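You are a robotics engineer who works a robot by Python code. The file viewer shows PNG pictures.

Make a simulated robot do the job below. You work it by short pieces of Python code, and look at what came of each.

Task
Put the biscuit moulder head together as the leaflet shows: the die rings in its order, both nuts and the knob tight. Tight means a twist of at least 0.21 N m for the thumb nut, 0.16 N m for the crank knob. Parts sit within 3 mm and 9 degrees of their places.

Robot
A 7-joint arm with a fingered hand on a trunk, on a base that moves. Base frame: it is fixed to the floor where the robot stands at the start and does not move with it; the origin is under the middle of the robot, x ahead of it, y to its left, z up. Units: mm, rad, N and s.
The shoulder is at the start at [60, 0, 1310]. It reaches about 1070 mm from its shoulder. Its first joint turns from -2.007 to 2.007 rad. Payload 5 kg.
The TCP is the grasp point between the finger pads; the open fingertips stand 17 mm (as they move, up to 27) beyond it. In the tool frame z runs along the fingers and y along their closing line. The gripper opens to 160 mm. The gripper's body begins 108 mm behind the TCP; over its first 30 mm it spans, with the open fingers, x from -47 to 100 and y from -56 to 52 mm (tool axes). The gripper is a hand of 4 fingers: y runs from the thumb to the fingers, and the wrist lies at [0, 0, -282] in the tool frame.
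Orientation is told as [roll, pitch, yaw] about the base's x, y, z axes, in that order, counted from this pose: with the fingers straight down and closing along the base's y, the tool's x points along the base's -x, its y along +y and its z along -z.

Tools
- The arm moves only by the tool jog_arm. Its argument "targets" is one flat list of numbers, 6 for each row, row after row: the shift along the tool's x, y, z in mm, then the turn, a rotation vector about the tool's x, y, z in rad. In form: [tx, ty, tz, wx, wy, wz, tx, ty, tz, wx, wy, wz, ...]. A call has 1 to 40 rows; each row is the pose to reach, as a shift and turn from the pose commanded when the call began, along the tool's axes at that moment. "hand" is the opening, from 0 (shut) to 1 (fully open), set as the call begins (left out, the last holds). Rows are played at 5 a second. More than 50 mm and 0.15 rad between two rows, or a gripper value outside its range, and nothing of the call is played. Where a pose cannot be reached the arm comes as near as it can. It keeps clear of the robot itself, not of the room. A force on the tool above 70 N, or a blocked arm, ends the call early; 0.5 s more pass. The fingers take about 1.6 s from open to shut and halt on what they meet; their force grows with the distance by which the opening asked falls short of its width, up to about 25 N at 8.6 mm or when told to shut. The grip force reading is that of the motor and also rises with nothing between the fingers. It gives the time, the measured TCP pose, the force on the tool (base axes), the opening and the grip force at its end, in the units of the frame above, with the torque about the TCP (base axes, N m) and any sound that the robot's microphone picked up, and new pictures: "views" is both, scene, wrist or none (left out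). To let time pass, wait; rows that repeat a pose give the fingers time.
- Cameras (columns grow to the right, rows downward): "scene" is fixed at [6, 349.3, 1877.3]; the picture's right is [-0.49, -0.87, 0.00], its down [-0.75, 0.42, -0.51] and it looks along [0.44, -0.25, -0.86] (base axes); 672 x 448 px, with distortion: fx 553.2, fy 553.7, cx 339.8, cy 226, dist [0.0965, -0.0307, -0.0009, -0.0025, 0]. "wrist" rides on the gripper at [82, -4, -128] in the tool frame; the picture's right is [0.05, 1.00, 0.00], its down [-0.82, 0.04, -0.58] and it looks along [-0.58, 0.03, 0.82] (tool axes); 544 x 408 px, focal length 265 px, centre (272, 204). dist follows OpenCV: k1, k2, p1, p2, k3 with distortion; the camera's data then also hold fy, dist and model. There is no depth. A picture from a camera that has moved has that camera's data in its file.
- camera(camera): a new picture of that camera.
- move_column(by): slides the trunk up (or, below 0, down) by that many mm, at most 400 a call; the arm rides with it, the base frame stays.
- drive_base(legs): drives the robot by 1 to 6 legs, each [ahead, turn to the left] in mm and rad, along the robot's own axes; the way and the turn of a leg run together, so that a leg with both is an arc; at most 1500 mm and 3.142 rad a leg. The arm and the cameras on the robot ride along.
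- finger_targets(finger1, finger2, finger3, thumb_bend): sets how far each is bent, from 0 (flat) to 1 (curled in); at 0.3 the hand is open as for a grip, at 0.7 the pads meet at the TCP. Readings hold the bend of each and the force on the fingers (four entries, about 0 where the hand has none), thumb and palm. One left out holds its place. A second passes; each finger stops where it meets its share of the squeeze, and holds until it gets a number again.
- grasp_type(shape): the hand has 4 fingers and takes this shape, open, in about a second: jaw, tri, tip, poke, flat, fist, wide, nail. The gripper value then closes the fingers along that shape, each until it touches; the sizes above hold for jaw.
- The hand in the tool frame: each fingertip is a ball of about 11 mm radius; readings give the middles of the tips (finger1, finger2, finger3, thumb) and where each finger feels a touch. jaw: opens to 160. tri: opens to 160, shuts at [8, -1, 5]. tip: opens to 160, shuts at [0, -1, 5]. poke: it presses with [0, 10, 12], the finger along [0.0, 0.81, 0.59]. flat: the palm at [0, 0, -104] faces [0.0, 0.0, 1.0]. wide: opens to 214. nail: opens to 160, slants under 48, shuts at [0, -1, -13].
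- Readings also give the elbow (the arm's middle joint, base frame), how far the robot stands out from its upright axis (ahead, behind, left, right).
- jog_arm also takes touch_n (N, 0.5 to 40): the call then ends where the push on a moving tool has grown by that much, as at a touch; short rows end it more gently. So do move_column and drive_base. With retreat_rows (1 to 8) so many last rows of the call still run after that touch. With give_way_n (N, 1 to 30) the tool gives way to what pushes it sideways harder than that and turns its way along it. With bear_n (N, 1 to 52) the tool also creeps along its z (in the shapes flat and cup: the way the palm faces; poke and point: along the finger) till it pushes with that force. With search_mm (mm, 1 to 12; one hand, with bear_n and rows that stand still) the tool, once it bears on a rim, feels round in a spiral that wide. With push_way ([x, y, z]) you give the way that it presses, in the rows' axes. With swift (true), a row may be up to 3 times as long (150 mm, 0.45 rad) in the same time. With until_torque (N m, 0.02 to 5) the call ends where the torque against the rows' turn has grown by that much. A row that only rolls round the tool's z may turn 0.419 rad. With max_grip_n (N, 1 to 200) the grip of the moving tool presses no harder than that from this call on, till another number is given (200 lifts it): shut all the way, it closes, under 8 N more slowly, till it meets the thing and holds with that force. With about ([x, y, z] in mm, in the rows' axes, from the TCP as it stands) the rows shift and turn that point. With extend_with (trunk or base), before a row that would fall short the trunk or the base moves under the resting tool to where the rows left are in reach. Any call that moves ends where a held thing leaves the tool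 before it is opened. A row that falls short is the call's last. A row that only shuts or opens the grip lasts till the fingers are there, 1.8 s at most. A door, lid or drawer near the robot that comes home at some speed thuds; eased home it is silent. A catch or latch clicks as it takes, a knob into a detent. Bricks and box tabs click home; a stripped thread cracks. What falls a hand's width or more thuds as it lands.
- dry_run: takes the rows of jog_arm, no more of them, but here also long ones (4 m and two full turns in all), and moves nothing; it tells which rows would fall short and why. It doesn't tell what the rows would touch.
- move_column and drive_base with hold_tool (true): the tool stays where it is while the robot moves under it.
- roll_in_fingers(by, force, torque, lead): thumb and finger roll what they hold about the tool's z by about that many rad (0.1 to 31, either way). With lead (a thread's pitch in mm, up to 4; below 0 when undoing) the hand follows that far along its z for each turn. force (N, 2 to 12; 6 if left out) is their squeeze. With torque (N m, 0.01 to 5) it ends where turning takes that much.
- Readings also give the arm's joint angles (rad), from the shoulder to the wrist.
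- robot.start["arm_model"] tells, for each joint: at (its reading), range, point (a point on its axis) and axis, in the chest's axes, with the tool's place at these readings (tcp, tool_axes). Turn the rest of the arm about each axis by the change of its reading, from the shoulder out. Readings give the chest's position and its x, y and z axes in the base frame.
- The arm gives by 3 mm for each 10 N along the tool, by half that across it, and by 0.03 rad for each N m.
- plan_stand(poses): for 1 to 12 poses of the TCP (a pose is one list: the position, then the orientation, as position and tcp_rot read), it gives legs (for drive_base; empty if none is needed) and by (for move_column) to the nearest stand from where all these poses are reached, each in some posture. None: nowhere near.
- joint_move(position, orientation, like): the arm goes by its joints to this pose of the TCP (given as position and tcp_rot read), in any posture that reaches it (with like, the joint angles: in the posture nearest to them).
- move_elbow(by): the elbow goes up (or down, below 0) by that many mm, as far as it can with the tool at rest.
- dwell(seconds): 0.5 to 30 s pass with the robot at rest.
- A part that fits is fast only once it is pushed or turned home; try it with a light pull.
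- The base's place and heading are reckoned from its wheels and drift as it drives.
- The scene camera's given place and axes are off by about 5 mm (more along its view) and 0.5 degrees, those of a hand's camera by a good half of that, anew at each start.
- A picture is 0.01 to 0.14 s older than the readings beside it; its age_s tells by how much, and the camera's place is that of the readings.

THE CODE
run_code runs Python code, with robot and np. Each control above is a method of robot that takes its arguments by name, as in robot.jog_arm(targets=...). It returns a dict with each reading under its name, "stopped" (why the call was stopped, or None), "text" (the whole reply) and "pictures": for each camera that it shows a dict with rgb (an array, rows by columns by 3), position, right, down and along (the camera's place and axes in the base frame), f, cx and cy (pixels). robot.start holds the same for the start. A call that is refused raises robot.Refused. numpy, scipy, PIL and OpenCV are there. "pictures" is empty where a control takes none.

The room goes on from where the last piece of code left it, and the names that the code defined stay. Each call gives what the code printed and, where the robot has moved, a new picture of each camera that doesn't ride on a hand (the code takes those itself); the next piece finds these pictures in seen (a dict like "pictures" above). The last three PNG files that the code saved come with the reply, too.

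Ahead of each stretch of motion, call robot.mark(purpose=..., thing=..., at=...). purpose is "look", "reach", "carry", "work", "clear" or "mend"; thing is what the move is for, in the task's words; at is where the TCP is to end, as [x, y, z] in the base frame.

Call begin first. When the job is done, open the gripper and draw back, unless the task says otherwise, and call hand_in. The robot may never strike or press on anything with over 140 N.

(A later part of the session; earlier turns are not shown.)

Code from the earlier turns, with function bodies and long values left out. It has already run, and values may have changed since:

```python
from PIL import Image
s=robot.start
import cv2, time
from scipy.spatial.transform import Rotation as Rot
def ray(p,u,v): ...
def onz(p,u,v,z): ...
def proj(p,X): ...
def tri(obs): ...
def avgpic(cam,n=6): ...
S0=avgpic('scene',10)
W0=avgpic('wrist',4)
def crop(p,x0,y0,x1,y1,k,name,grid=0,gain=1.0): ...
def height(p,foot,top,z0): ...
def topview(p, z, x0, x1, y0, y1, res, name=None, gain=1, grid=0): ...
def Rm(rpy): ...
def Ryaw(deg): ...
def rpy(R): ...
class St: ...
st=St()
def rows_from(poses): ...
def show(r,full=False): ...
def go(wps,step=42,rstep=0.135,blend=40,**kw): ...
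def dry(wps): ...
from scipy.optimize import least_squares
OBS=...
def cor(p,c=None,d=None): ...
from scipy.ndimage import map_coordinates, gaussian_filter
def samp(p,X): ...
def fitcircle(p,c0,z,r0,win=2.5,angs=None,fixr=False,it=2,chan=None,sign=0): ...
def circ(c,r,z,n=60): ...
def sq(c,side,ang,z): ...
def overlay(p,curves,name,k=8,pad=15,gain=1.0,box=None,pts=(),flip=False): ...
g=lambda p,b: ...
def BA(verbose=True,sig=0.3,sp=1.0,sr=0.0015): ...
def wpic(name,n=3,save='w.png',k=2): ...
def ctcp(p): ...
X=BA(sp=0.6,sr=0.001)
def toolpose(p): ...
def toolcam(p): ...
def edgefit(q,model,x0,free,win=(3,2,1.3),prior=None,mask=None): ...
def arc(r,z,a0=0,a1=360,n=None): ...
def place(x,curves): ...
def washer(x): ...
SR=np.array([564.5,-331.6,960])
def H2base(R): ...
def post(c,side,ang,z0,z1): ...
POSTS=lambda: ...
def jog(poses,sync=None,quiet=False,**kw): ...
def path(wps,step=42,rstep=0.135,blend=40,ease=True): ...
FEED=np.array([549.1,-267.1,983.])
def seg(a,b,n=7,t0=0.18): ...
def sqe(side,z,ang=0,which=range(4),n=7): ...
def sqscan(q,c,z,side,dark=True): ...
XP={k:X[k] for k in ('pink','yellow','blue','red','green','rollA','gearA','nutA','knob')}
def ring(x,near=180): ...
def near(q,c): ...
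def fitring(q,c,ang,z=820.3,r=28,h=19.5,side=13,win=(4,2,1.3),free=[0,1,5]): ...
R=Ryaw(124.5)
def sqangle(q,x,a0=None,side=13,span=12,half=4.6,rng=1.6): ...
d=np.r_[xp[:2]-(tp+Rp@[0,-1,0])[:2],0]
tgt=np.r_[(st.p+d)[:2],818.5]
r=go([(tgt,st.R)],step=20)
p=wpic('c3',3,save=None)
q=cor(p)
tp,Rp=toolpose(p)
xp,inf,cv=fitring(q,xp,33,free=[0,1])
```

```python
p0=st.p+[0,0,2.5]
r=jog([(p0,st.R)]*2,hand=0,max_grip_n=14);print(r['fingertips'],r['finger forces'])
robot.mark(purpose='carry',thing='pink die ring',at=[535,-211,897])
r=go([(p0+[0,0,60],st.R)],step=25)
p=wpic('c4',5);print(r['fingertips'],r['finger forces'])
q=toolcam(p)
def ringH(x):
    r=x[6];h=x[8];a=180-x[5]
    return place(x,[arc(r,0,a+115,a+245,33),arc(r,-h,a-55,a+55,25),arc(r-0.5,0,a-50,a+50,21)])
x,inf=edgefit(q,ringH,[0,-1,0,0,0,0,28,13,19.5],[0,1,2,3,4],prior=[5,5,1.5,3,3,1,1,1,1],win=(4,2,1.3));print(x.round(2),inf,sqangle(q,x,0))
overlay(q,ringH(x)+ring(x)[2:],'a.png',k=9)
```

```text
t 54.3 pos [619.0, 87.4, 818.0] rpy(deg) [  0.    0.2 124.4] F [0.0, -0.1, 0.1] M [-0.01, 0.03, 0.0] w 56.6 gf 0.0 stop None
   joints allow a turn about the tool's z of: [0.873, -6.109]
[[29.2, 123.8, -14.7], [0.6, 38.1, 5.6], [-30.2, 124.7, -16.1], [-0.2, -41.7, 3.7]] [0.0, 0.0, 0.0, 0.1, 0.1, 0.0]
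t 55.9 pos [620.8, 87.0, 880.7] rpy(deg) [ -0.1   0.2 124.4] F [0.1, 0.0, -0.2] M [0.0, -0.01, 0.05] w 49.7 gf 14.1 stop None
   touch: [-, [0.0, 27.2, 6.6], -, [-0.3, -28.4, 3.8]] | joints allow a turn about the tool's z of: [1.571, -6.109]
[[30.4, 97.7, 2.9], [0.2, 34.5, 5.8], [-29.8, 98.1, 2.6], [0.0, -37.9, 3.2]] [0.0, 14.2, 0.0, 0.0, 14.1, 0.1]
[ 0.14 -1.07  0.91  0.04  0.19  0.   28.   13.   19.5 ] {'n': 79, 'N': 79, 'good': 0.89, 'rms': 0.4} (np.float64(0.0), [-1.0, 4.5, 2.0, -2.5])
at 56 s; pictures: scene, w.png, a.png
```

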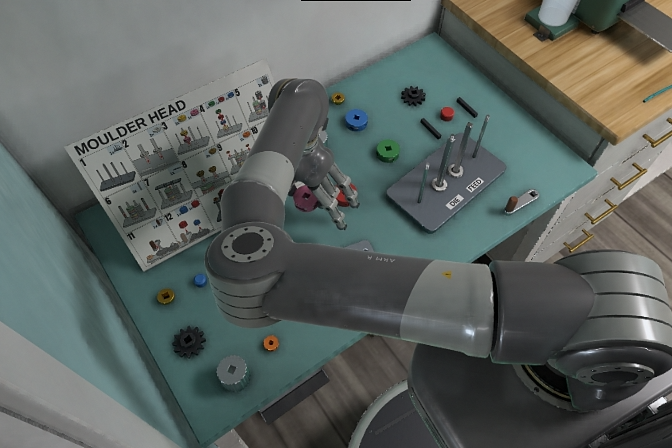

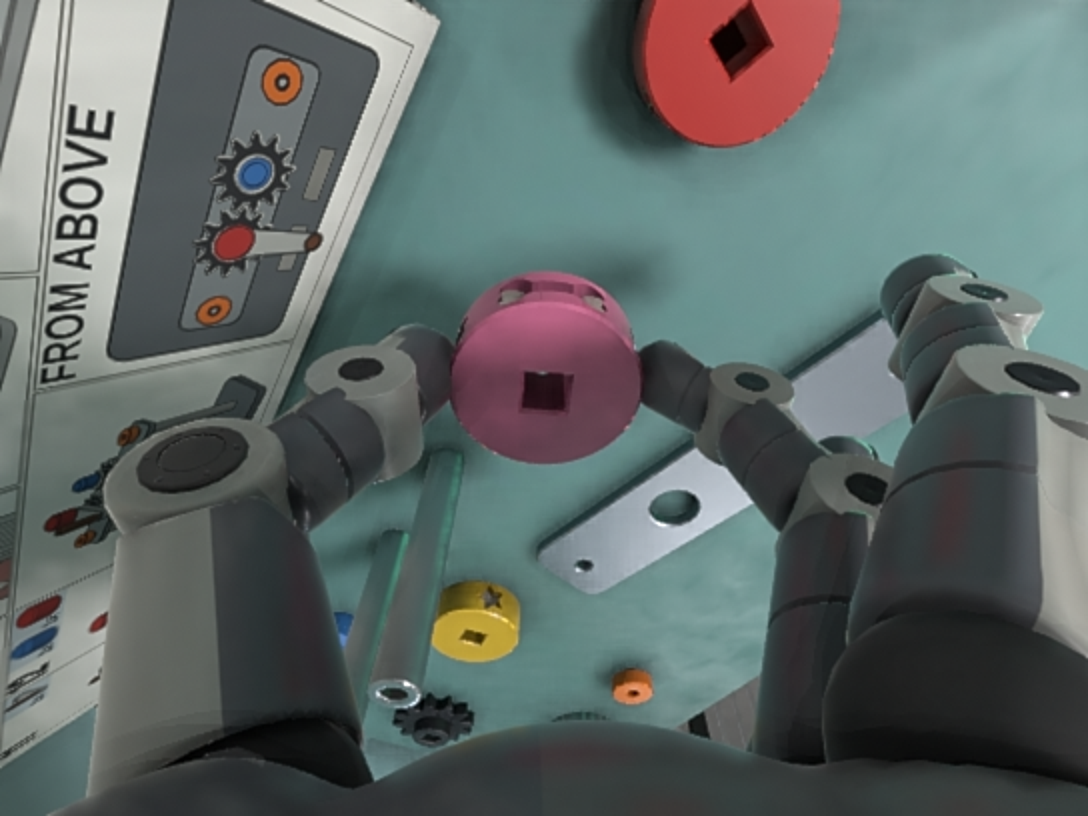

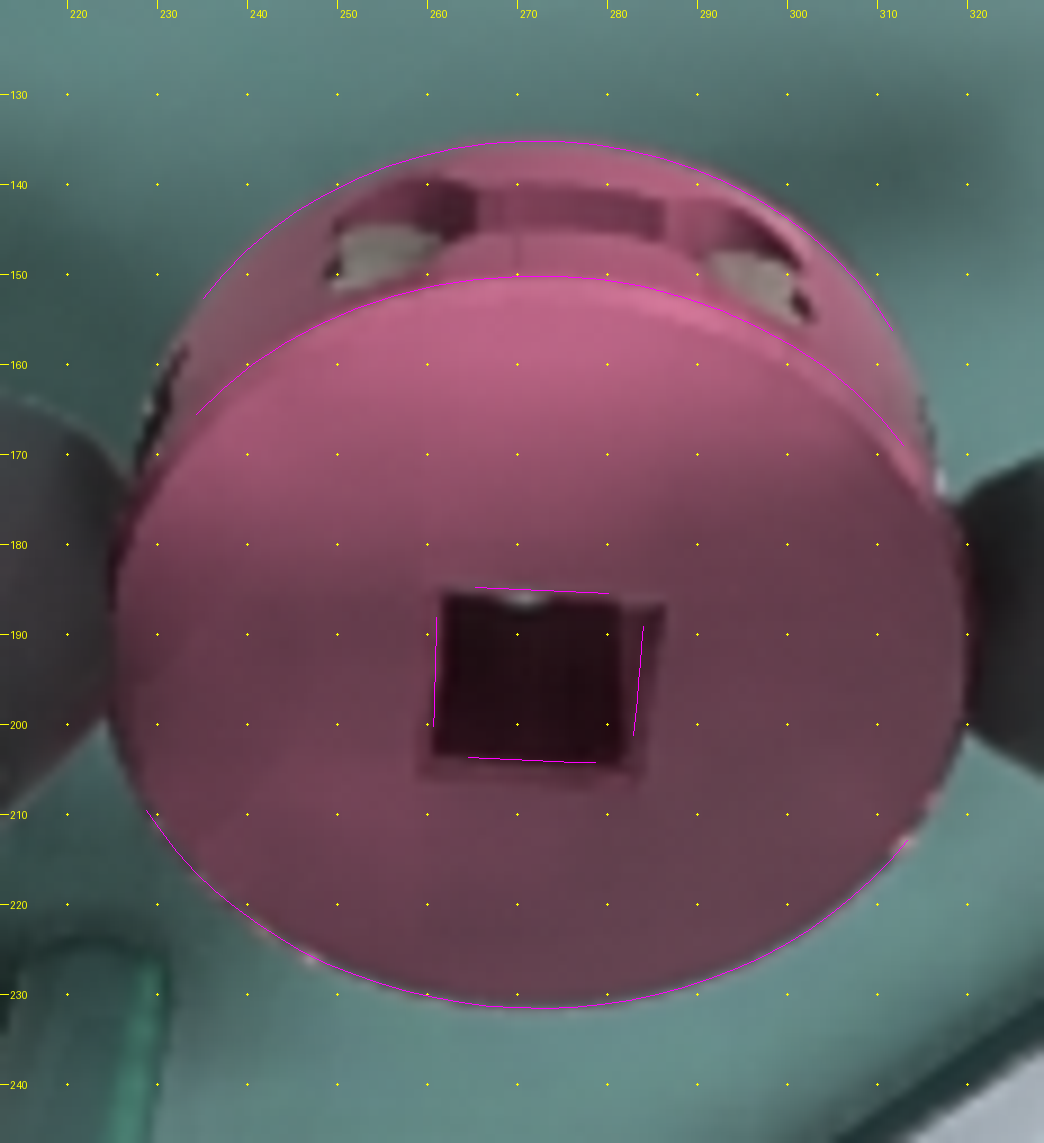

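```python
xh=x.copy()
def rect(x):
    a,b=x[6]/2,x[7]/2;C=[(-a,-b,0),(a,-b,0),(a,b,0),(-a,b,0)]
    return place(x,[seg(C[i],C[(i+1)%4],(7,13)[i%2],0.12) for i in range(4)])
def sqm(x): return place(x,sqe(x[6],0,n=9))
def cm(x): return place(x,[arc(x[6],0,0,360,37)])
LF=np.mean([X[k] for k in('F1','F2','F3','F4')],0);LD=np.mean([X[k] for k in('D1','D2','D3','D4')],0)
vis={'a1':'FD','a2':'FD','a3':'F','a7':'FfR','a8':'FDR','a9':'FDR','a10':'FRf','a11':'FR','b4':'FDf','b5':'FDf','b6':'FDf'}
for k,v in vis.items():
    q=cor(st.pics[k]);o={}
    for ch,nm,m,x0,fr in [('F','LF',rect,np.r_[LF,0,0,13.6,16.5,46],[0,1,5,6,7]),('D','LD',rect,np.r_[LD,0,0,13.6,16.5,46],[0,1,5,6,7]),('f','ftop',sqm,np.r_[FEED,0,0,28.6,9],[0,1,5,6]),('R','sRtop',cm,np.r_[SR,0,0,0,3.2],[0,1,6])]:
        if ch in v:
            if k in('a10',) and ch=='f': continue
            if ch=='f' and k in('b4','b5','b6'): x0[:2]+=[-0.8,-0.9]
            if ch=='R' and k=='a11': x0[:2]+=[-0.3,0.3]
            xx,inf=edgefit(q,m,x0,fr,win=(2.2,1.5,1.2) if k not in('a11','b6') else (5,3,2));print(k,nm,xx[[0,1]+fr[2:]].round(2),inf)
            if inf['good']>0.7: o[nm]=tuple(proj(q,xx[:3])[0])
    st.pics[k]['o']=o
```

```text
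a1 LF [ 498.1  -286.64   13.04   17.56   46.  ] {'n': 40, 'N': 40, 'good': 1.0, 'rms': 0.1}
a1 LD [ 482.   -218.49   13.45   17.53   46.12] {'n': 40, 'N': 40, 'good': 1.0, 'rms': 0.13}
a2 LF [ 496.94 -286.22   13.14   16.69   45.46] {'n': 40, 'N': 40, 'good': 1.0, 'rms': 0.16}
a2 LD [ 480.97 -218.28   13.41   16.83   45.65] {'n': 40, 'N': 40, 'good': 1.0, 'rms': 0.14}
a3 LF [ 497.83 -287.03   13.3    16.27   45.62] {'n': 40, 'N': 40, 'good': 1.0, 'rms': 0.17}
a7 LF [ 497.13 -286.38   13.17   16.76   45.27] {'n': 40, 'N': 40, 'good': 1.0, 'rms': 0.14}
a7 ftop [ 549.17 -265.75   30.47    9.79] {'n': 36, 'N': 36, 'good': 0.94, 'rms': 0.32}
a7 sRtop [ 563.44 -332.08    3.34] {'n': 37, 'N': 37, 'good': 0.73, 'rms': 0.52}
a8 LF [ 495.89 -285.27   13.61   14.04   45.57] {'n': 40, 'N': 40, 'good': 0.97, 'rms': 0.26}
a8 LD [ 480.98 -217.08   13.48   16.62   45.31] {'n': 40, 'N': 40, 'good': 1.0, 'rms': 0.17}
a8 sRtop [ 564.13 -330.72    3.91] {'n': 37, 'N': 37, 'good': 0.92, 'rms': 0.28}
a9 LF [ 496.56 -286.25   12.97   16.6    45.3 ] {'n': 40, 'N': 40, 'good': 1.0, 'rms': 0.19}
a9 LD [ 480.51 -218.12   13.63   16.55   45.52] {'n': 40, 'N': 40, 'good': 1.0, 'rms': 0.15}
a9 sRtop [ 564.03 -332.2     3.96] {'n': 37, 'N': 37, 'good': 0.89, 'rms': 0.36}
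a10 LF [ 498.46 -285.9    13.24   16.4    45.4 ] {'n': 40, 'N': 40, 'good': 1.0, 'rms': 0.15}
a10 sRtop [ 565.21 -331.9     3.85] {'n': 37, 'N': 37, 'good': 0.97, 'rms': 0.27}
a11 LF [ 498.86 -285.09   13.47   13.86   45.05] {'n': 40, 'N': 40, 'good': 0.88, 'rms': 0.77}
a11 sRtop [ 564.63 -331.37    3.87] {'n': 37, 'N': 37, 'good': 0.92, 'rms': 0.52}
b4 LF [ 496.57 -286.66   13.35   16.38   45.06] {'n': 40, 'N': 40, 'good': 1.0, 'rms': 0.19}
b4 LD [ 480.57 -218.58   13.45   16.48   45.2 ] {'n': 40, 'N': 40, 'good': 1.0, 'rms': 0.14}
b4 ftop [ 548.37 -268.23   29.81    9.03] {'n': 36, 'N': 36, 'good': 0.89, 'rms': 0.42}
b5 LF [ 496.68 -286.4    13.05   16.38   45.08] {'n': 40, 'N': 40, 'good': 1.0, 'rms': 0.18}
b5 LD [ 480.66 -218.63   13.51   16.4    45.23] {'n': 40, 'N': 40, 'good': 1.0, 'rms': 0.18}
b5 ftop [ 548.2  -268.14   30.44    8.99] {'n': 36, 'N': 36, 'good': 0.94, 'rms': 0.35}
b6 LF [ 496.17 -285.73   12.98   13.73   45.1 ] {'n': 40, 'N': 40, 'good': 0.97, 'rms': 0.3}
b6 LD [ 481.19 -217.46   13.38   16.17   45.08] {'n': 40, 'N': 40, 'good': 1.0, 'rms': 0.17}
b6 ftop [ 548.67 -266.2    31.85    9.49] {'n': 35, 'N': 36, 'good': 0.69, 'rms': 0.9}
at 56 s; pictures: none, as the robot has not moved
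```

```python
for k in vis:
    o=st.pics[k]['o']
    if k in('a8','a11','b6'):
        q=cor(st.pics[k]);x0=np.r_[LF+[0.8,1,0] if k=='a11' else LF+[0,1,0],0,0,13.3,16.3,45.2]
        xx,inf=edgefit(q,rect,x0,[0,1,5],win=(2.5,1.5,1.2));print(k,xx.round(2),inf);o['LF']=tuple(proj(q,xx[:3])[0])
    OBS.setdefault(k,{}).update({{'ftop':'feed','sRtop':'sR'}.get(n,n):v for n,v in o.items()})
OBS['b5']['dietip']=(272.1,203.7);OBS['b4']['sL']=(268.1,231);OBS['b6']['green']=tuple(proj(cor(st.pics['b6']),[684.27,-165.13,820.3])[0])
OBS['S0']['LF']=tuple(np.mean([OBS['S0'][k] for k in('F1','F2','F3','F4')],0));OBS['S0']['LD']=tuple(np.mean([OBS['S0'][k] for k in('D1','D2','D3','D4')],0))
for k in ('a8','a9','a10','b4','b5','c1'):
    q=cor(st.pics[k]);OBS.setdefault(k,{})
    for n,a in (('green',-14.5),('blue',43),('pink',33),('red',-13),('yellow',10)):
        if (k,n) in [('a8','green'),('a8','blue'),('a8','pink'),('a8','yellow'),('a9','green'),('a9','blue'),('a9','pink'),('a10','green'),('a10','blue'),('a10','pink'),('b4','green'),('b4','yellow'),('b5','green'),('b5','yellow'),('c1','pink'),('c1','red'),('c1','yellow')]:
            xx,inf,cv=fitring(q,XP[n],a,free=[0,1])
            if inf['good']>0.7: OBS[k][n]=tuple(proj(q,xx[:3])[0])
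X=BA(sp=0.9,sr=0.0015)
```

```text
a8 [ 497.15 -285.02  817.28    0.      0.     13.43   16.3    45.2 ] {'n': 40, 'N': 40, 'good': 1.0, 'rms': 0.21}
a11 [ 497.73 -285.36  817.28    0.      0.     13.39   16.3    45.2 ] {'n': 40, 'N': 40, 'good': 1.0, 'rms': 0.19}
b6 [ 497.3  -285.42  817.28    0.      0.     12.99   16.3    45.2 ] {'n': 40, 'N': 40, 'good': 1.0, 'rms': 0.2}
w [-1.2466 -0.1851 -0.6395  0.0007 -0.0011 -0.0008] [1.1885 1.6918 2.0121 0.0016 0.0022 0.002 ]
s [-0.4778  2.8127  0.1167 -0.0002  0.0012 -0.0054]
{'D1': [493.9, -237.5, 816.5], 'D2': [478.1, -241.8, 816.7], 'D3': [467.2, -197.2, 817.4], 'D4': [483.3, -193.0, 816.9], 'F1': [510.4, -306.0, 816.8], 'F2': [494.1, -309.8, 816.7], 'F3': [483.3, -265.1, 816.9], 'F4': [499.6, -261.0, 816.6], 'LD': [480.6, -217.3, 816.9], 'LF': [496.9, -285.3, 816.8], 'blue': [805.4, -145.9, 820.3], 'brL': [498.0, 210.2, 805.6], 'brR': [474.2, 21.8, 806.6], 'crankhole': [414.3, -389.5, 809.8], 'dietip': [534.7, -209.4, 996.3], 'feed': [548.7, -266.6, 983.2], 'gearA': [807.6, -319.0, 818.2], 'green': [683.2, -164.8, 820.4], 'handle': [406.5, -315.3, 853.1], 'knob': [712.0, -356.8, 816.9], 'nutA': [881.7, -25.9, 813.0], 'pink': [619.3, 88.7, 820.1], 'red': [624.7, -10.9, 819.8], 'rollA': [777.0, -17.1, 853.6], 'sL': [519.5, -145.7, 959.3], 'sR': [564.1, -330.9, 959.5], 'washerL': [373.6, 165.6, 805.7], 'washerR': [530.9, -431.6, 806.0], 'yellow': [520.5, 291.4, 819.5]}
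S0 rms 0.17 {} 
W0 rms 0.12 {} [ 0.1979 -0.2058 -0.1182 -0.0003  0.0001  0.0008]
a1 rms 0.28 {'yellow': [0.1, 0.9]} [-0.5061 -0.3348  0.902   0.001   0.0015  0.0002]
a2 rms 0.22 {} [ 0.4546  0.5041 -0.4424  0.0005 -0.0015  0.0003]
a3 rms 0.09 {} [ 0.0036  0.03    0.3957 -0.0002  0.0003 -0.0004]
a7 rms 0.25 {'sR': [-0.9, 0.2]} [ 0.3869  0.5019 -1.4884  0.0013  0.003  -0.0006]
a8 rms 0.08 {} [ 0.0825 -1.0408  0.4034 -0.0003 -0.0005 -0.0018]
a9 rms 0.09 {} [ 0.0483  0.4204 -0.115   0.     -0.0017  0.0001]
a10 rms 0.09 {} [-1.1528  0.0839  0.0234 -0.0007  0.0004  0.0003]
a11 rms 0.0 {} [-0.5339 -0.6131 -0.009  -0.0002  0.      0.0001]
b4 rms 0.13 {} [ 0.1661  0.7719  0.0432  0.0005 -0.0007  0.001 ]
b5 rms 0.11 {} [ 0.3806  0.6147  0.5943 -0.0002 -0.0001  0.0001]
b6 rms 0.04 {} [-0.3164 -0.5123 -0.1733 -0.0002  0.0002 -0.0003]
c1 rms 0.07 {} [ 0.597  -0.3579 -0.2507 -0.0003 -0.0003  0.0001]
at 56 s; pictures: none, as the robot has not moved
```

```python
FEED=np.array([548.65,-266.65,983.2]);DIE=np.array([534.9,-210.0,996.5]);SR=np.array([564.1,-330.9,959.5]);SL=np.array([519.5,-145.7,959.4]);AD=13.4;AF=29.5
LF=X['LF'].copy();LD=X['LD'].copy()
FEAT={'F':lambda:rect(np.r_[LF,0,0,13.3,16.3,45.2]),'D':lambda:rect(np.r_[LD,0,0,13.3,16.3,45.2]),'f':lambda:sqm(np.r_[FEED,0,0,AF,9.0]),'R':lambda:cm(np.r_[SR,0,0,0,3.85]),'L':lambda:cm(np.r_[SL,0,0,0,3.85])}
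def locate(p,which,T,name=None,win=(4,2.2,1.4),x0=None,extra=()):
    """apparent place of the point T of the assembly in this picture"""
    q=cor(p);cs=sum([FEAT[w]() for w in which],[])+list(extra);T=np.array(T,float)
    m=lambda x:[(c-T)@Rot.from_rotvec(np.radians(x[3:6])).as_matrix().T+T+x[:3] for c in cs]
    x0=np.zeros(6) if x0 is None else np.array(x0,float)
    # coarse: shift that gives the most edge strength
    a=gaussian_filter(q['rgb'].astype(float),(0.7,0.7,0));G=np.sqrt(sum(np.gradient(a[...,c],axis=ax)**2 for c in range(3) for ax in(0,1)));G=np.minimum(G,40)
    best=None
    for dx in np.arange(-3,3.1,0.5):
        for dy in np.arange(-3,3.1,0.5):
            uv=proj(q,np.vstack(m(x0+[dx,dy,0,0,0,0])));sc=map_coordinates(G,[uv[:,1],uv[:,0]],order=1).mean()
            if best is None or sc>best[0]: best=(sc,dx,dy)
    x0=x0+[best[1],best[2],0,0,0,0]
    x,inf=edgefit(q,m,x0,[0,1,2,3,4,5],win=(2.2,1.6,1.3),prior=np.array([2,2,0.7,0.1,0.1,0.15])*0.4)
    if name: overlay(q,m(x),name,k=7)
    return T+x[:3],x,inf
for k in ('b4','b5','b6'): print(k,*[np.round(v,2) if not isinstance(v,dict) else v for v in locate(st.pics[k],'FDf',np.r_[DIE[:2],983])])
q=toolcam(st.pics['c4']);xh,inf=edgefit(q,ringH,xh,[0,1,2,3,4],prior=[5,5,1.5,3,3,1,1,1,1],win=(2,1.3));print(xh.round(2),inf)
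R=Ryaw(90+AD+1.0);off=H2base(R)@np.array([xh[0],xh[1],0])
tgt=np.r_[DIE[:2],997+19.5+5]-off
r=go([([615,60,980],Ryaw(121)),([560,-110,1050],Ryaw(108)),(tgt+[0,6,22],R),(tgt,R)],blend=50)
def check(name,which,T,model,xh,free=[0,1,2,3,4],prior=[5,5,1.0,3,3,1,1,1,1],hb=None,n=5,show_=True):
    p=wpic(name,n,save=None);tp,Rp=toolpose(p);Hb=H2base(Rp)
    x,inf=edgefit(toolcam(p),model,xh,free,prior=(list(prior)+[1]*20)[:len(xh)],win=(3,2,1.3))
    Ta,xx,inf2=locate(p,which,T)
    hb=x[8] if hb is None else hb
    W=tp+Hb@place(x,[np.array([[0,0,-hb]])])[0][0]
    print('hand',x[:6].round(2),inf,'| base',xx.round(2),inf2);print('bottom middle - target: base',(W-Ta).round(2),'H',(Hb.T@(W-Ta)).round(2),'tcp-cmd',(tp-st.p).round(1),'tilt',np.degrees(rpy(Rp)).round(2))
    if show_:
        cs=[c+xx[:3] for w in which for c in FEAT[w]()]+[c@Hb.T+tp for c in model(x)]
        overlay(cor(p),cs,'a.png',k=5,pad=25,gain=1.15)
    return x,Ta-W,p
xh,d,p=check('c5','FDf',np.r_[DIE[:2],983],ringH,xh)
```

```text
b4 [ 534.61 -210.79  983.03] [-0.29 -0.79  0.03 -0.    0.01 -0.  ] {'n': 116, 'N': 116, 'good': 0.95, 'rms': 0.28}
b5 [ 534.49 -210.65  982.85] [-0.41 -0.65 -0.15  0.01 -0.04 -0.  ] {'n': 116, 'N': 116, 'good': 0.96, 'rms': 0.27}
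b6 [ 534.9  -209.15  983.03] [-0.    0.85  0.03 -0.1  -0.1   0.02] {'n': 116, 'N': 116, 'good': 0.9, 'rms': 0.42}
[ 0.99 -1.01  0.82 -0.12  0.26  0.   28.   13.   19.5 ] {'n': 78, 'N': 79, 'good': 0.9, 'rms': 0.33}
t 58.7 pos [535.8, -212.0, 1019.5] rpy(deg) [  0.1  -0.2 104.3] F [-0.5, 0.4, -1.0] M [-0.02, 0.03, 0.0] w 49.4 gf 14.1 stop None
   touch: [-, [-0.5, 27.1, 5.8], -, [0.2, -28.2, 4.4]] | joints allow a turn about the tool's z of: [2.269, -5.76]
hand [ 0.86 -1.34  1.08  0.42  0.51  0.  ] {'n': 79, 'N': 79, 'good': 0.89, 'rms': 0.46} | base [-0.05  0.77  0.03  0.02 -0.01 -0.04] {'n': 116, 'N': 116, 'good': 0.96, 'rms': 0.33}
bottom middle - target: base [ 1.17 -1.83 18.68] H [-1.98 -0.65 18.69] tcp-cmd [ 0.9 -0.9 -1.4] tilt [  0.09  -0.23 104.29]
at 59 s; pictures: scene, a.png
```

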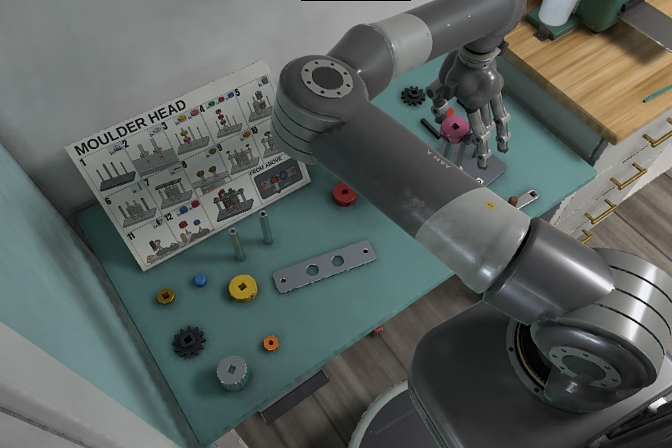

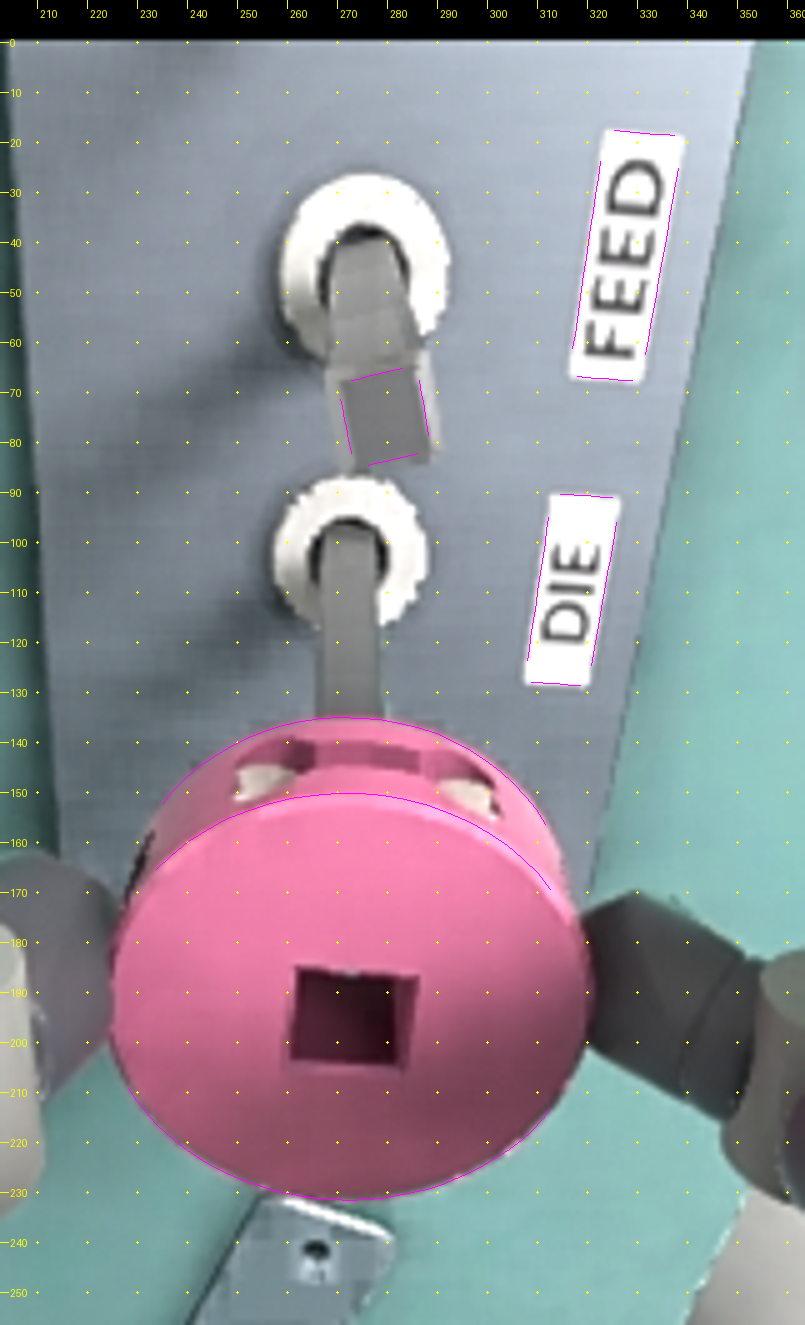

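```python
p0=st.p+np.r_[d[:2]*0.9,0];z0=st.p[2]
r=jog([(np.r_[p0[:2],z0-k],st.R) for k in (2,7,13,16,16.3)],touch_n=3)
xh,d,p=check('c6','FDf',np.r_[DIE[:2],983],ringH,xh)
```

```text
t 59.9 pos [533.4, -209.1, 1002.8] rpy(deg) [  0.1  -0.1 104.3] F [0.2, 0.4, -0.2] M [0.03, 0.01, -0.01] w 49.4 gf 14.6 stop None
   touch: [-, [0.1, 27.6, 6.7], -, [-0.6, -28.2, 4.1]] | joints allow a turn about the tool's z of: [2.269, -5.934]
hand [ 0.81 -1.21  1.09  0.04  0.42  0.  ] {'n': 79, 'N': 79, 'good': 0.95, 'rms': 0.37} | base [-0.21  0.4   0.02  0.02  0.01 -0.01] {'n': 112, 'N': 116, 'good': 0.96, 'rms': 0.36}
bottom middle - target: base [0.21 0.6  1.81] H [ 0.53 -0.35  1.81] tcp-cmd [ 0.9 -0.4 -2. ] tilt [  0.17  -0.16 104.33]
at 60 s; pictures: scene, a.png
```

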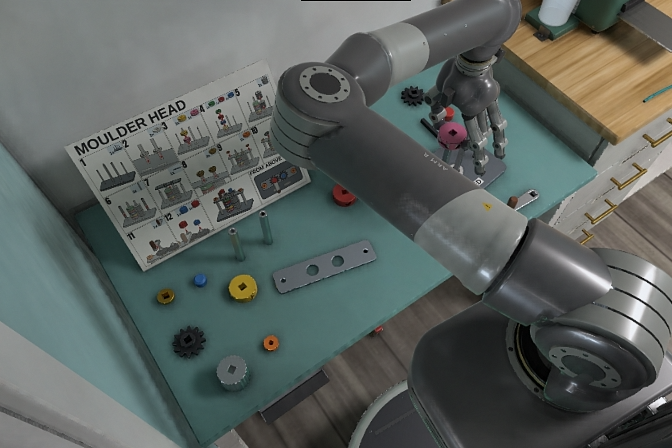

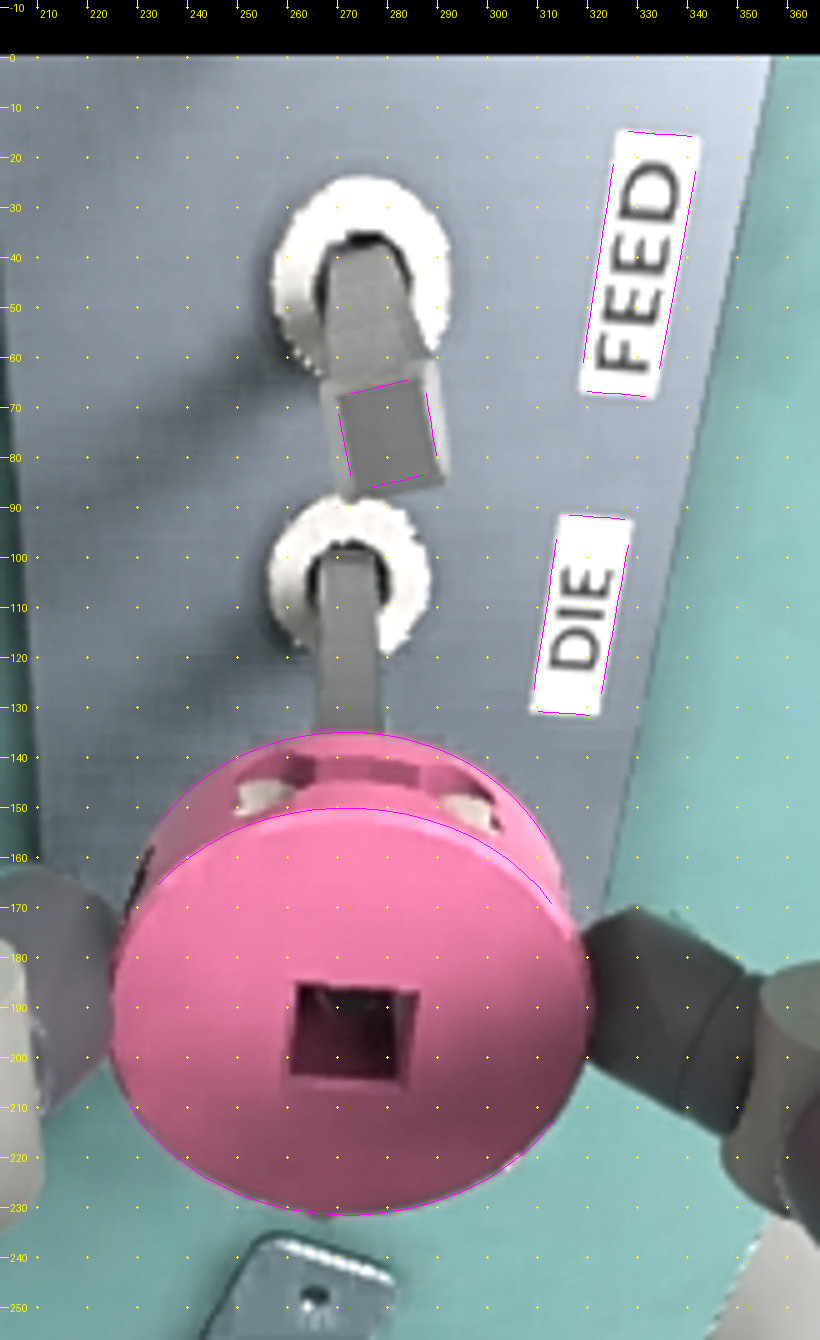

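```python
p0=st.p+np.r_[d[:2]*0.6,0];z0=st.p[2]
r=jog([(np.r_[p0[:2],z0-k],st.R) for k in (1,3,6,10,15,25,35)],touch_n=3)
xh,d,p=check('c7','FDf',np.r_[DIE[:2],983],ringH,xh)
```

```text
t 61.4 pos [533.2, -210.6, 998.2] rpy(deg) [  0.1  -0.1 104.5] F [0.8, -2.2, -1.2] M [-0.04, -0.02, 0.05] w 49.4 gf 14.2 stop stopped in row 5: the force on the tool changed by as much as was asked; the commanded pose now lies on the row's line, as far along as the tool got
   touch: [-, [0.0, 27.4, 5.2], -, [0.3, -28.4, 4.8]] | joints allow a turn about the tool's z of: [2.269, -5.934] | stopped in row 5: the force on the tool changed by as much as was asked; the commanded pose now lies on the row's line, as far along as the tool got
hand [ 1.05 -1.82  1.32  2.29  3.17  0.  ] {'n': 79, 'N': 79, 'good': 0.86, 'rms': 0.41} | base [ 0.12 -0.07 -0.   -0.06 -0.02  0.02] {'n': 115, 'N': 116, 'good': 0.91, 'rms': 0.4}
bottom middle - target: base [-0.07 -0.51 -4.23] H [-0.48  0.19 -4.23] tcp-cmd [ 1.  -0.9 -1.3] tilt [  0.09  -0.   104.37]
at 61 s; pictures: scene, a.png
```

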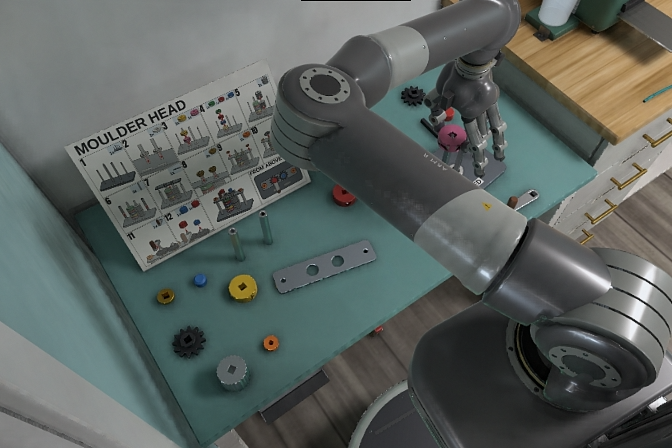

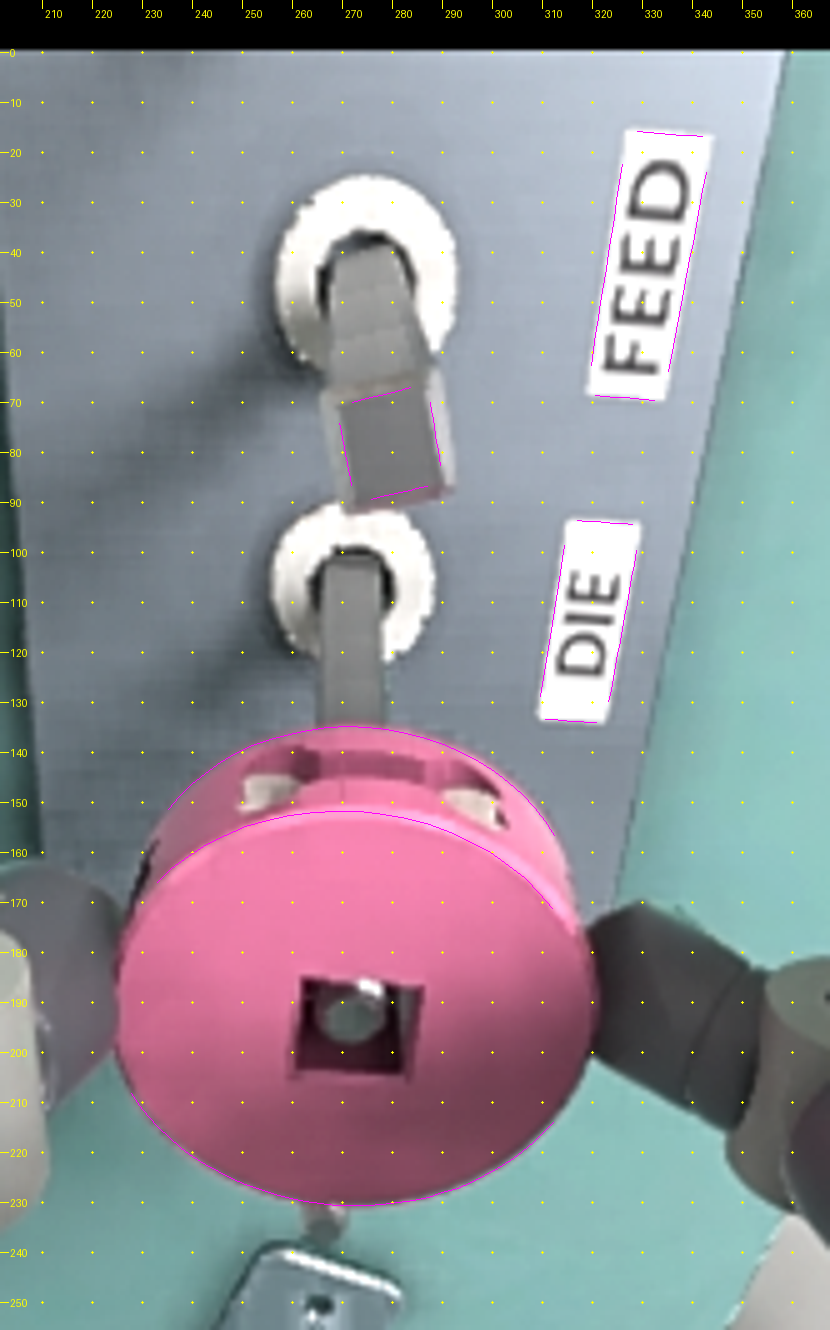

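```python
p0=st.p+[0.1,-0.4,0];z0=st.p[2]
r=jog([(np.r_[p0[:2],z],st.R) for z in (z0-3,z0-8,z0-15,z0-25,950,925,905,899)],touch_n=6)
p=wpic('c8',3);print(r['finger forces'])
```

```text
t 65.8 pos [533.1, -209.8, 899.7] rpy(deg) [  0.1  -0.1 104.5] F [2.1, -5.5, 1.0] M [-0.03, -0.03, 0.03] w 49.8 gf 13.8 stop None
   touch: [-, [0.0, 26.5, 5.5], -, [-0.3, -27.7, 3.8]] | joints allow a turn about the tool's z of: [1.92, -5.934]
[0.0, 14.0, 0.0, 0.1, 14.5, 0.0]
at 66 s; pictures: scene, w.png
```

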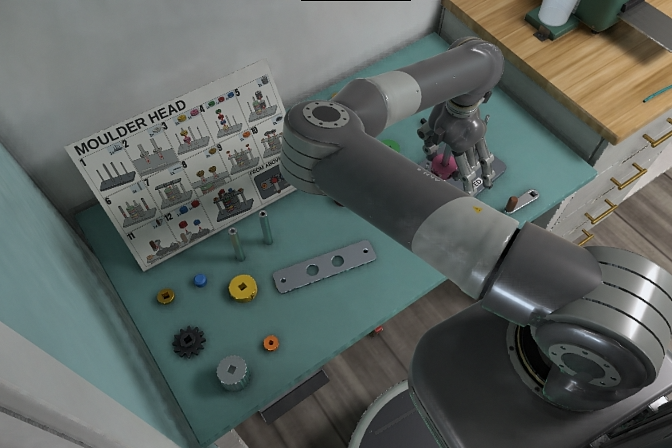

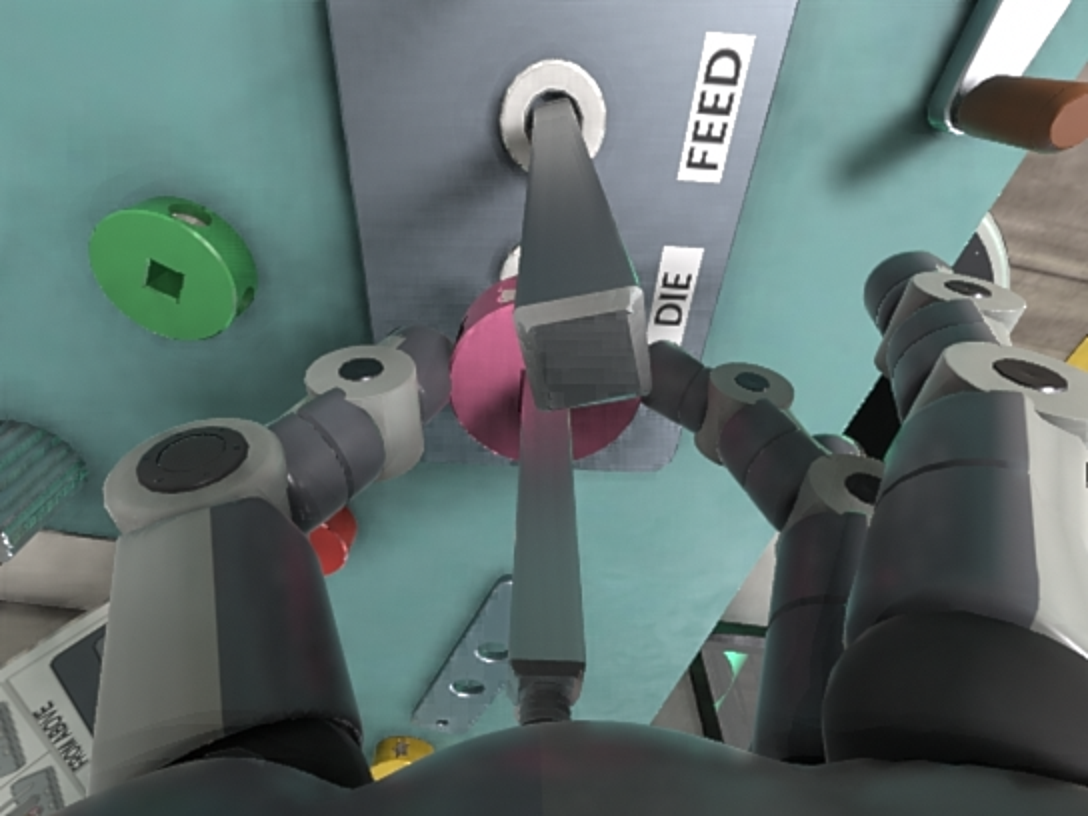

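```python
robot.mark(purpose='clear',thing='pink die ring',at=[535,-211,1035])
r=jog([(st.p,st.R)],hand=76/160)
def vint(a,b):
    (o1,r1),(o2,r2)=ray(*a),ray(*b);t=np.linalg.solve(np.stack([r1[:2],-r2[:2]],1),(o2-o1)[:2]);return (o1+r1*t[0]).round(),(o2+r2*t[1]).round()
s0=cor(S0);b1=cor(st.pics['b1'])
print('casing front edge',vint((s0,0,321),(b1,296,355)),vint((s0,100,391),(b1,291,290)))
print('casing inner edge',vint((s0,0,381),(b1,334,355)),vint((s0,60,418),(b1,313,240)))
print('door edge',vint((s0,0,406),(b1,334,355)))
print('wall corner',[onz(s0,0,142,z).round() for z in(1000,1200,1300)],onz(s0,70,212,790).round())
AM=s['arm_model'];Q0=np.array(AM['at']);PT=np.array(AM['point']);AX=np.array(AM['axis']);LIM=np.array(AM['range'])
def fk(qj,chest=np.array([0,0,1309.3]),head=0.):
    Rr=np.eye(3);t=np.zeros(3);pts=[]
    for i in range(7):
        pts.append(Rr@PT[i]+t)
        Ri=Rot.from_rotvec(AX[i]/np.linalg.norm(AX[i])*(qj[i]-Q0[i])).as_matrix()
        t=t+Rr@(PT[i]-Ri@PT[i]);Rr=Rr@Ri
    Rh=Rot.from_euler('z',head).as_matrix()
    return Rh@(Rr@np.array(AM['tcp'])+t)+chest,Rh@Rr@np.array(AM['tool_axes']).T,np.array(pts)@Rh.T+chest
print(fk(r['joint angles'])[0],r['position'],fk(r['joint angles'])[2].round(),r['elbow'],r['joint angles'])
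dry([(np.r_[st.p[:2],1030],st.R),([520,100,1030],Ryaw(106)),([520,291,960],Ryaw(108)),([520,291,821],Ryaw(108))])
```

```text
t 67.7 pos [533.2, -209.7, 899.6] rpy(deg) [  0.1  -0.2 104.2] F [-0.6, -0.1, 0.5] M [0.0, -0.03, 0.01] w 75.9 gf 0.0 stop None
   mean force: [0.17, -0.64, 0.01] | joints allow a turn about the tool's z of: [1.92, -5.934]
casing front edge (array([ 243.,  483., 1503.]), array([243., 483., 851.])) (array([ 244.,  484., 1313.]), array([244., 484., 727.]))
casing inner edge (array([ 179.,  476., 1544.]), array([179., 476., 845.])) (array([ 178.,  479., 1457.]), array([178., 479., 567.]))
door edge (array([ 173.,  486., 1526.]), array([173., 486., 840.]))
wall corner [array([ 939.,  580., 1000.]), array([ 726.,  528., 1200.]), array([ 619.,  502., 1300.])] [890. 549. 790.]
[ 533.84975542 -209.57550662  889.0828719 ] [533.2, -209.7, 899.6] [[  60.    0. 1209.]
 [  60.    0. 1309.]
 [ 163.   54. 1307.]
 [ 419.  148. 1291.]
 [ 482.   40. 1250.]
 [ 534. -211. 1171.]
 [ 534. -210. 1101.]] [420.7, 144.3, 1299.5] [-0.487, 1.587, -1.255, 1.834, 1.229, 1.515, 1.086]
every row is in reach
fingertips at the last pose, as now bent (base frame): [[417.0, 226.0, 830.0], [475.0, 276.0, 814.0], [394.0, 282.0, 834.0], [568.0, 307.0, 816.0]]
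at 68 s; pictures: scene
```

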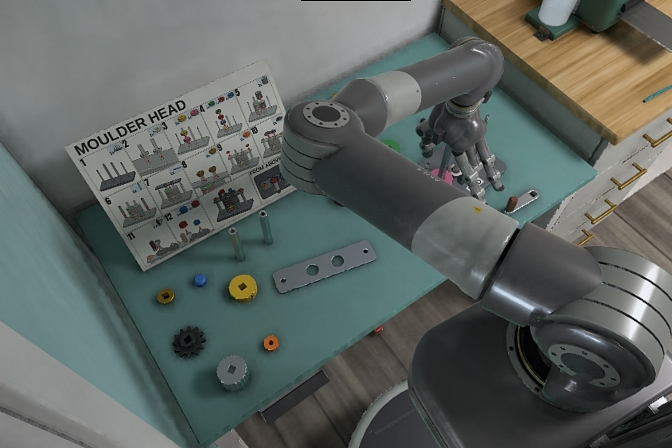

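```python
w0=cor(W0)
print('pan',[onz(s0,u,v,20).round() for u,v in[(261,414),(322,371),(329,381),(268,424)]],[onz(w0,u,v,20).round() for u,v in[(427,128),(479,126)]])
Ls=np.linalg.norm(PT[3]-PT[1]),np.linalg.norm(PT[5]-PT[3]);print(Ls)
def ik(p,R,q0,chest,elbz=None):
    def f(qj):
        pp,RR,pts=fk(qj,chest);e=np.r_[pp-p,Rot.from_matrix(R.T@RR).as_rotvec()*300,(qj-q0)*0.3]
        return e if elbz is None else np.r_[e,(pts[3][2]-elbz)*0.02]
    sol=least_squares(f,np.clip(q0,LIM[:,0]+1e-3,LIM[:,1]-1e-3),bounds=(LIM[:,0],LIM[:,1]));pp,RR,pts=fk(sol.x,chest)
    return sol.x,np.linalg.norm(pp-p),pts
q0=np.array(r['joint angles'])
for ch in ([116,-58,1310],[130,-60,1310],[130,-60,1250]):
    print(ch)
    for n,P_,y in [('bushA',[892,-141,816],90),('nutA',[882,-26,816],90),('gearA',[808,-319,820],100),('rollB',[361,379,850],100),('gearB',[471,431,820],100),('nutB',[387,292,815],100),('crank',[410,-350,805],0),('die',[535,-210,1030],103),('dieLow',[535,-210,900],103),('sR',[564,-331,970],103),('bridge',[486,116,800],90)]:
        qj,e,pts=ik(np.array(P_,float),Ryaw(y),q0,np.array(ch,float),ch[2]);print('  ',n,round(e,1),qj.round(2),pts[3].round())
```

```text
pan [array([470., 372.,  20.]), array([496., 137.,  20.]), array([455., 133.,  20.]), array([432., 366.,  20.])] [array([453., 118.,  20.]), array([432., 349.,  20.])]
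(np.float64(388.90064283824466), np.float64(395.14122791731063))
[116, -58, 1310]
   bushA 0.0 [-0.07  1.51 -0.49  0.78  0.3   1.12  2.5 ] [ 565.  -48. 1299.]
   nutA 0.0 [-0.32  1.51 -0.64  0.89  0.52  1.12  2.55] [ 552.   42. 1304.]
   gearA 0.0 [-0.    1.51 -0.81  1.05  0.76  1.14  1.79] [ 564.  -86. 1307.]
   rollB 0.0 [-1.95  1.33 -0.92  1.94  1.27  1.03  2.8 ] [  62.  307. 1380.]
   gearB 0.0 [-1.72  1.52 -1.01  1.57  1.18  1.18  2.83] [ 150.  330. 1309.]
   nutB 0.0 [-1.95  1.49 -0.95  2.09  1.51  1.17  2.46] [  61.  314. 1319.]
   crank 0.0 [-0.07  1.51 -0.92  2.16  1.6   1.18  2.21] [ 565.  -63. 1309.]
   die 0.0 [-0.76  1.57 -1.57  2.3   0.95  1.91  0.76] [ 483.  182. 1311.]
   dieLow 0.0 [-0.69  1.53 -1.2   2.24  1.34  1.5   0.91] [ 497.  162. 1310.]
   sR 0.0 [-0.41  1.55 -1.42  2.03  1.1   1.71  0.76] [ 547.   59. 1310.]
   bridge 0.0 [-1.48  1.51 -0.88  2.21  1.65  1.16  2.  ] [ 241.  326. 1310.]
[130, -60, 1310]
   bushA 0.0 [-0.16  1.51 -0.64  0.89  0.52  1.12  2.39] [ 577.  -21. 1304.]
   nutA 0.0 [-0.39  1.51 -0.75  0.99  0.67  1.12  2.47] [ 559.   64. 1306.]
   gearA 0.0 [-0.05  1.51 -0.87  1.13  0.85  1.15  1.72] [ 579.  -72. 1308.]
   rollB 0.1 [-1.95  1.28 -0.88  1.95  1.26  0.97  2.84] [  77.  302. 1395.]
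   gearB 0.0 [-1.76  1.52 -1.01  1.59  1.2   1.18  2.84] [ 151.  327. 1309.]
   nutB 0.0 [-1.95  1.44 -0.91  2.1   1.52  1.1   2.49] [  74.  310. 1337.]
   crank 0.0 [-0.05  1.51 -0.91  2.19  1.62  1.18  2.16] [ 579.  -71. 1309.]
   die 0.0 [-0.78  1.57 -1.58  2.34  0.95  1.91  0.73] [ 494.  183. 1311.]
   dieLow 0.0 [-0.7   1.53 -1.19  2.28  1.36  1.5   0.88] [ 509.  163. 1310.]
   sR 0.0 [-0.41  1.55 -1.42  2.07  1.11  1.71  0.73] [ 560.   60. 1310.]
   bridge 0.0 [-1.52  1.5  -0.87  2.23  1.67  1.16  2.  ] [ 241.  326. 1310.]
[130, -60, 1250]
   bushA 0.0 [-0.32  1.52 -1.02  1.    0.82  1.35  2.18] [ 569.   29. 1248.]
   nutA 0.0 [-0.53  1.52 -1.06  1.08  0.89  1.36  2.28] [ 542.  106. 1248.]
   gearA 0.0 [-0.16  1.53 -1.12  1.21  0.97  1.38  1.58] [ 578.  -33. 1249.]
   rollB 0.1 [-1.95  1.12 -0.9   2.01  1.1   0.94  2.92] [  84.  284. 1397.]
   gearB 0.0 [-1.84  1.53 -1.19  1.66  1.17  1.4   2.76] [ 121.  323. 1250.]
   nutB 0.1 [-1.95  1.27 -0.96  2.18  1.38  1.05  2.53] [  79.  301. 1344.]
   crank 0.0 [-0.16  1.52 -1.08  2.28  1.47  1.39  2.16] [ 578.  -32. 1250.]
   die 0.0 [-0.76  1.59 -1.75  2.33  0.73  2.12  0.61] [ 497.  179. 1251.]
   dieLow 0.0 [-0.76  1.55 -1.37  2.32  1.18  1.69  0.82] [ 498.  177. 1250.]
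   sR 0.0 [-0.43  1.57 -1.57  2.08  0.95  1.91  0.64] [ 559.   64. 1251.]
   bridge 0.0 [-1.64  1.52 -1.05  2.32  1.52  1.37  2.01] [ 199.  329. 1250.]
at 68 s; pictures: none, as the robot has not moved
```

```python
r=go([(np.r_[st.p[:2],1050],st.R)])
p=wpic('d0',5,save=None)
robot.mark(purpose='reach',thing='yellow die ring',at=[520,291,821])
r=robot.drive_base(legs=[[20,-0.55],[92,0],[20,0.55]],hold_tool=True);st.r=r;show(r,True)
print({k:v for k,v in r['pictures']['scene'].items() if k!='rgb'})
st.p=np.array(r['position'],float);st.R=Rm(r['tcp_rot'])
p=wpic('d1',5)
```

```text
t 69.3 pos [533.9, -209.0, 1049.2] rpy(deg) [ -0.1  -0.1 104.2] F [-0.4, -0.6, -0.2] M [0.02, 0.01, 0.01] w 76.0 gf 0.0 stop None
   joints allow a turn about the tool's z of: [2.443, -5.76]
t 81.2 pos [532.2, -210.9, 1050.5] rpy(deg) [ -0.1  -0.2 104.2] F [0.6, 0.4, 0.2] M [0.01, 0.02, 0.04] w 76.0 gf 0.0 stop None
t: 81.2
position: [532.2, -210.9, 1050.5]
tcp_rot: [-0.001, -0.003, 1.819]
wrist_force: [0.6, 0.4, 0.2]
moment: [0.01, 0.02, 0.04]
gripper_width: 76.0
finger_force: 0.0
shape: tip
bend: [0.01, 0.51, 0.02, 0.51]
finger forces: [0.1, 0.0, 0.0, 0.0, 0.1, 0.0]
fingertips: [[30.0, 124.9, -15.3], [-0.2, 48.3, 5.5], [-30.5, 124.1, -14.9], [0.4, -50.7, 3.4]]
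joint angles: [-0.754, 1.267, -1.477, 2.309, 0.946, 1.552, 0.918]
elbow: [473.0, 161.8, 1430.2]
trunk travel left (down, up): [-926.0, 64.0]
robot x, y, heading: [115.2, -60.2, 0.005]
stands out: [510.0, 302.0, 345.0, 345.0]
chest position: [116.0, -60.1, 1317.4]
chest axes: [[1.0, 0.0023, -0.0002], [-0.0023, 1.0, -0.0001], [0.0002, 0.0001, 1.0]]
{'position': array([   6. ,  349.3, 1877.3]), 'right': array([-0.4898, -0.8719,  0.    ]), 'down': array([-0.7502,  0.4214, -0.5096]), 'along': array([ 0.4443, -0.2496, -0.8604]), 'f': 553.2, 'cx': 339.8, 'cy': 226.0, 'fy': 553.7, 'dist': array([ 0.0965, -0.0307, -0.0009, -0.0025,  0.    ]), 'model': 'radial', 'age_s': 0.043}
at 81 s; pictures: scene, w.png
```

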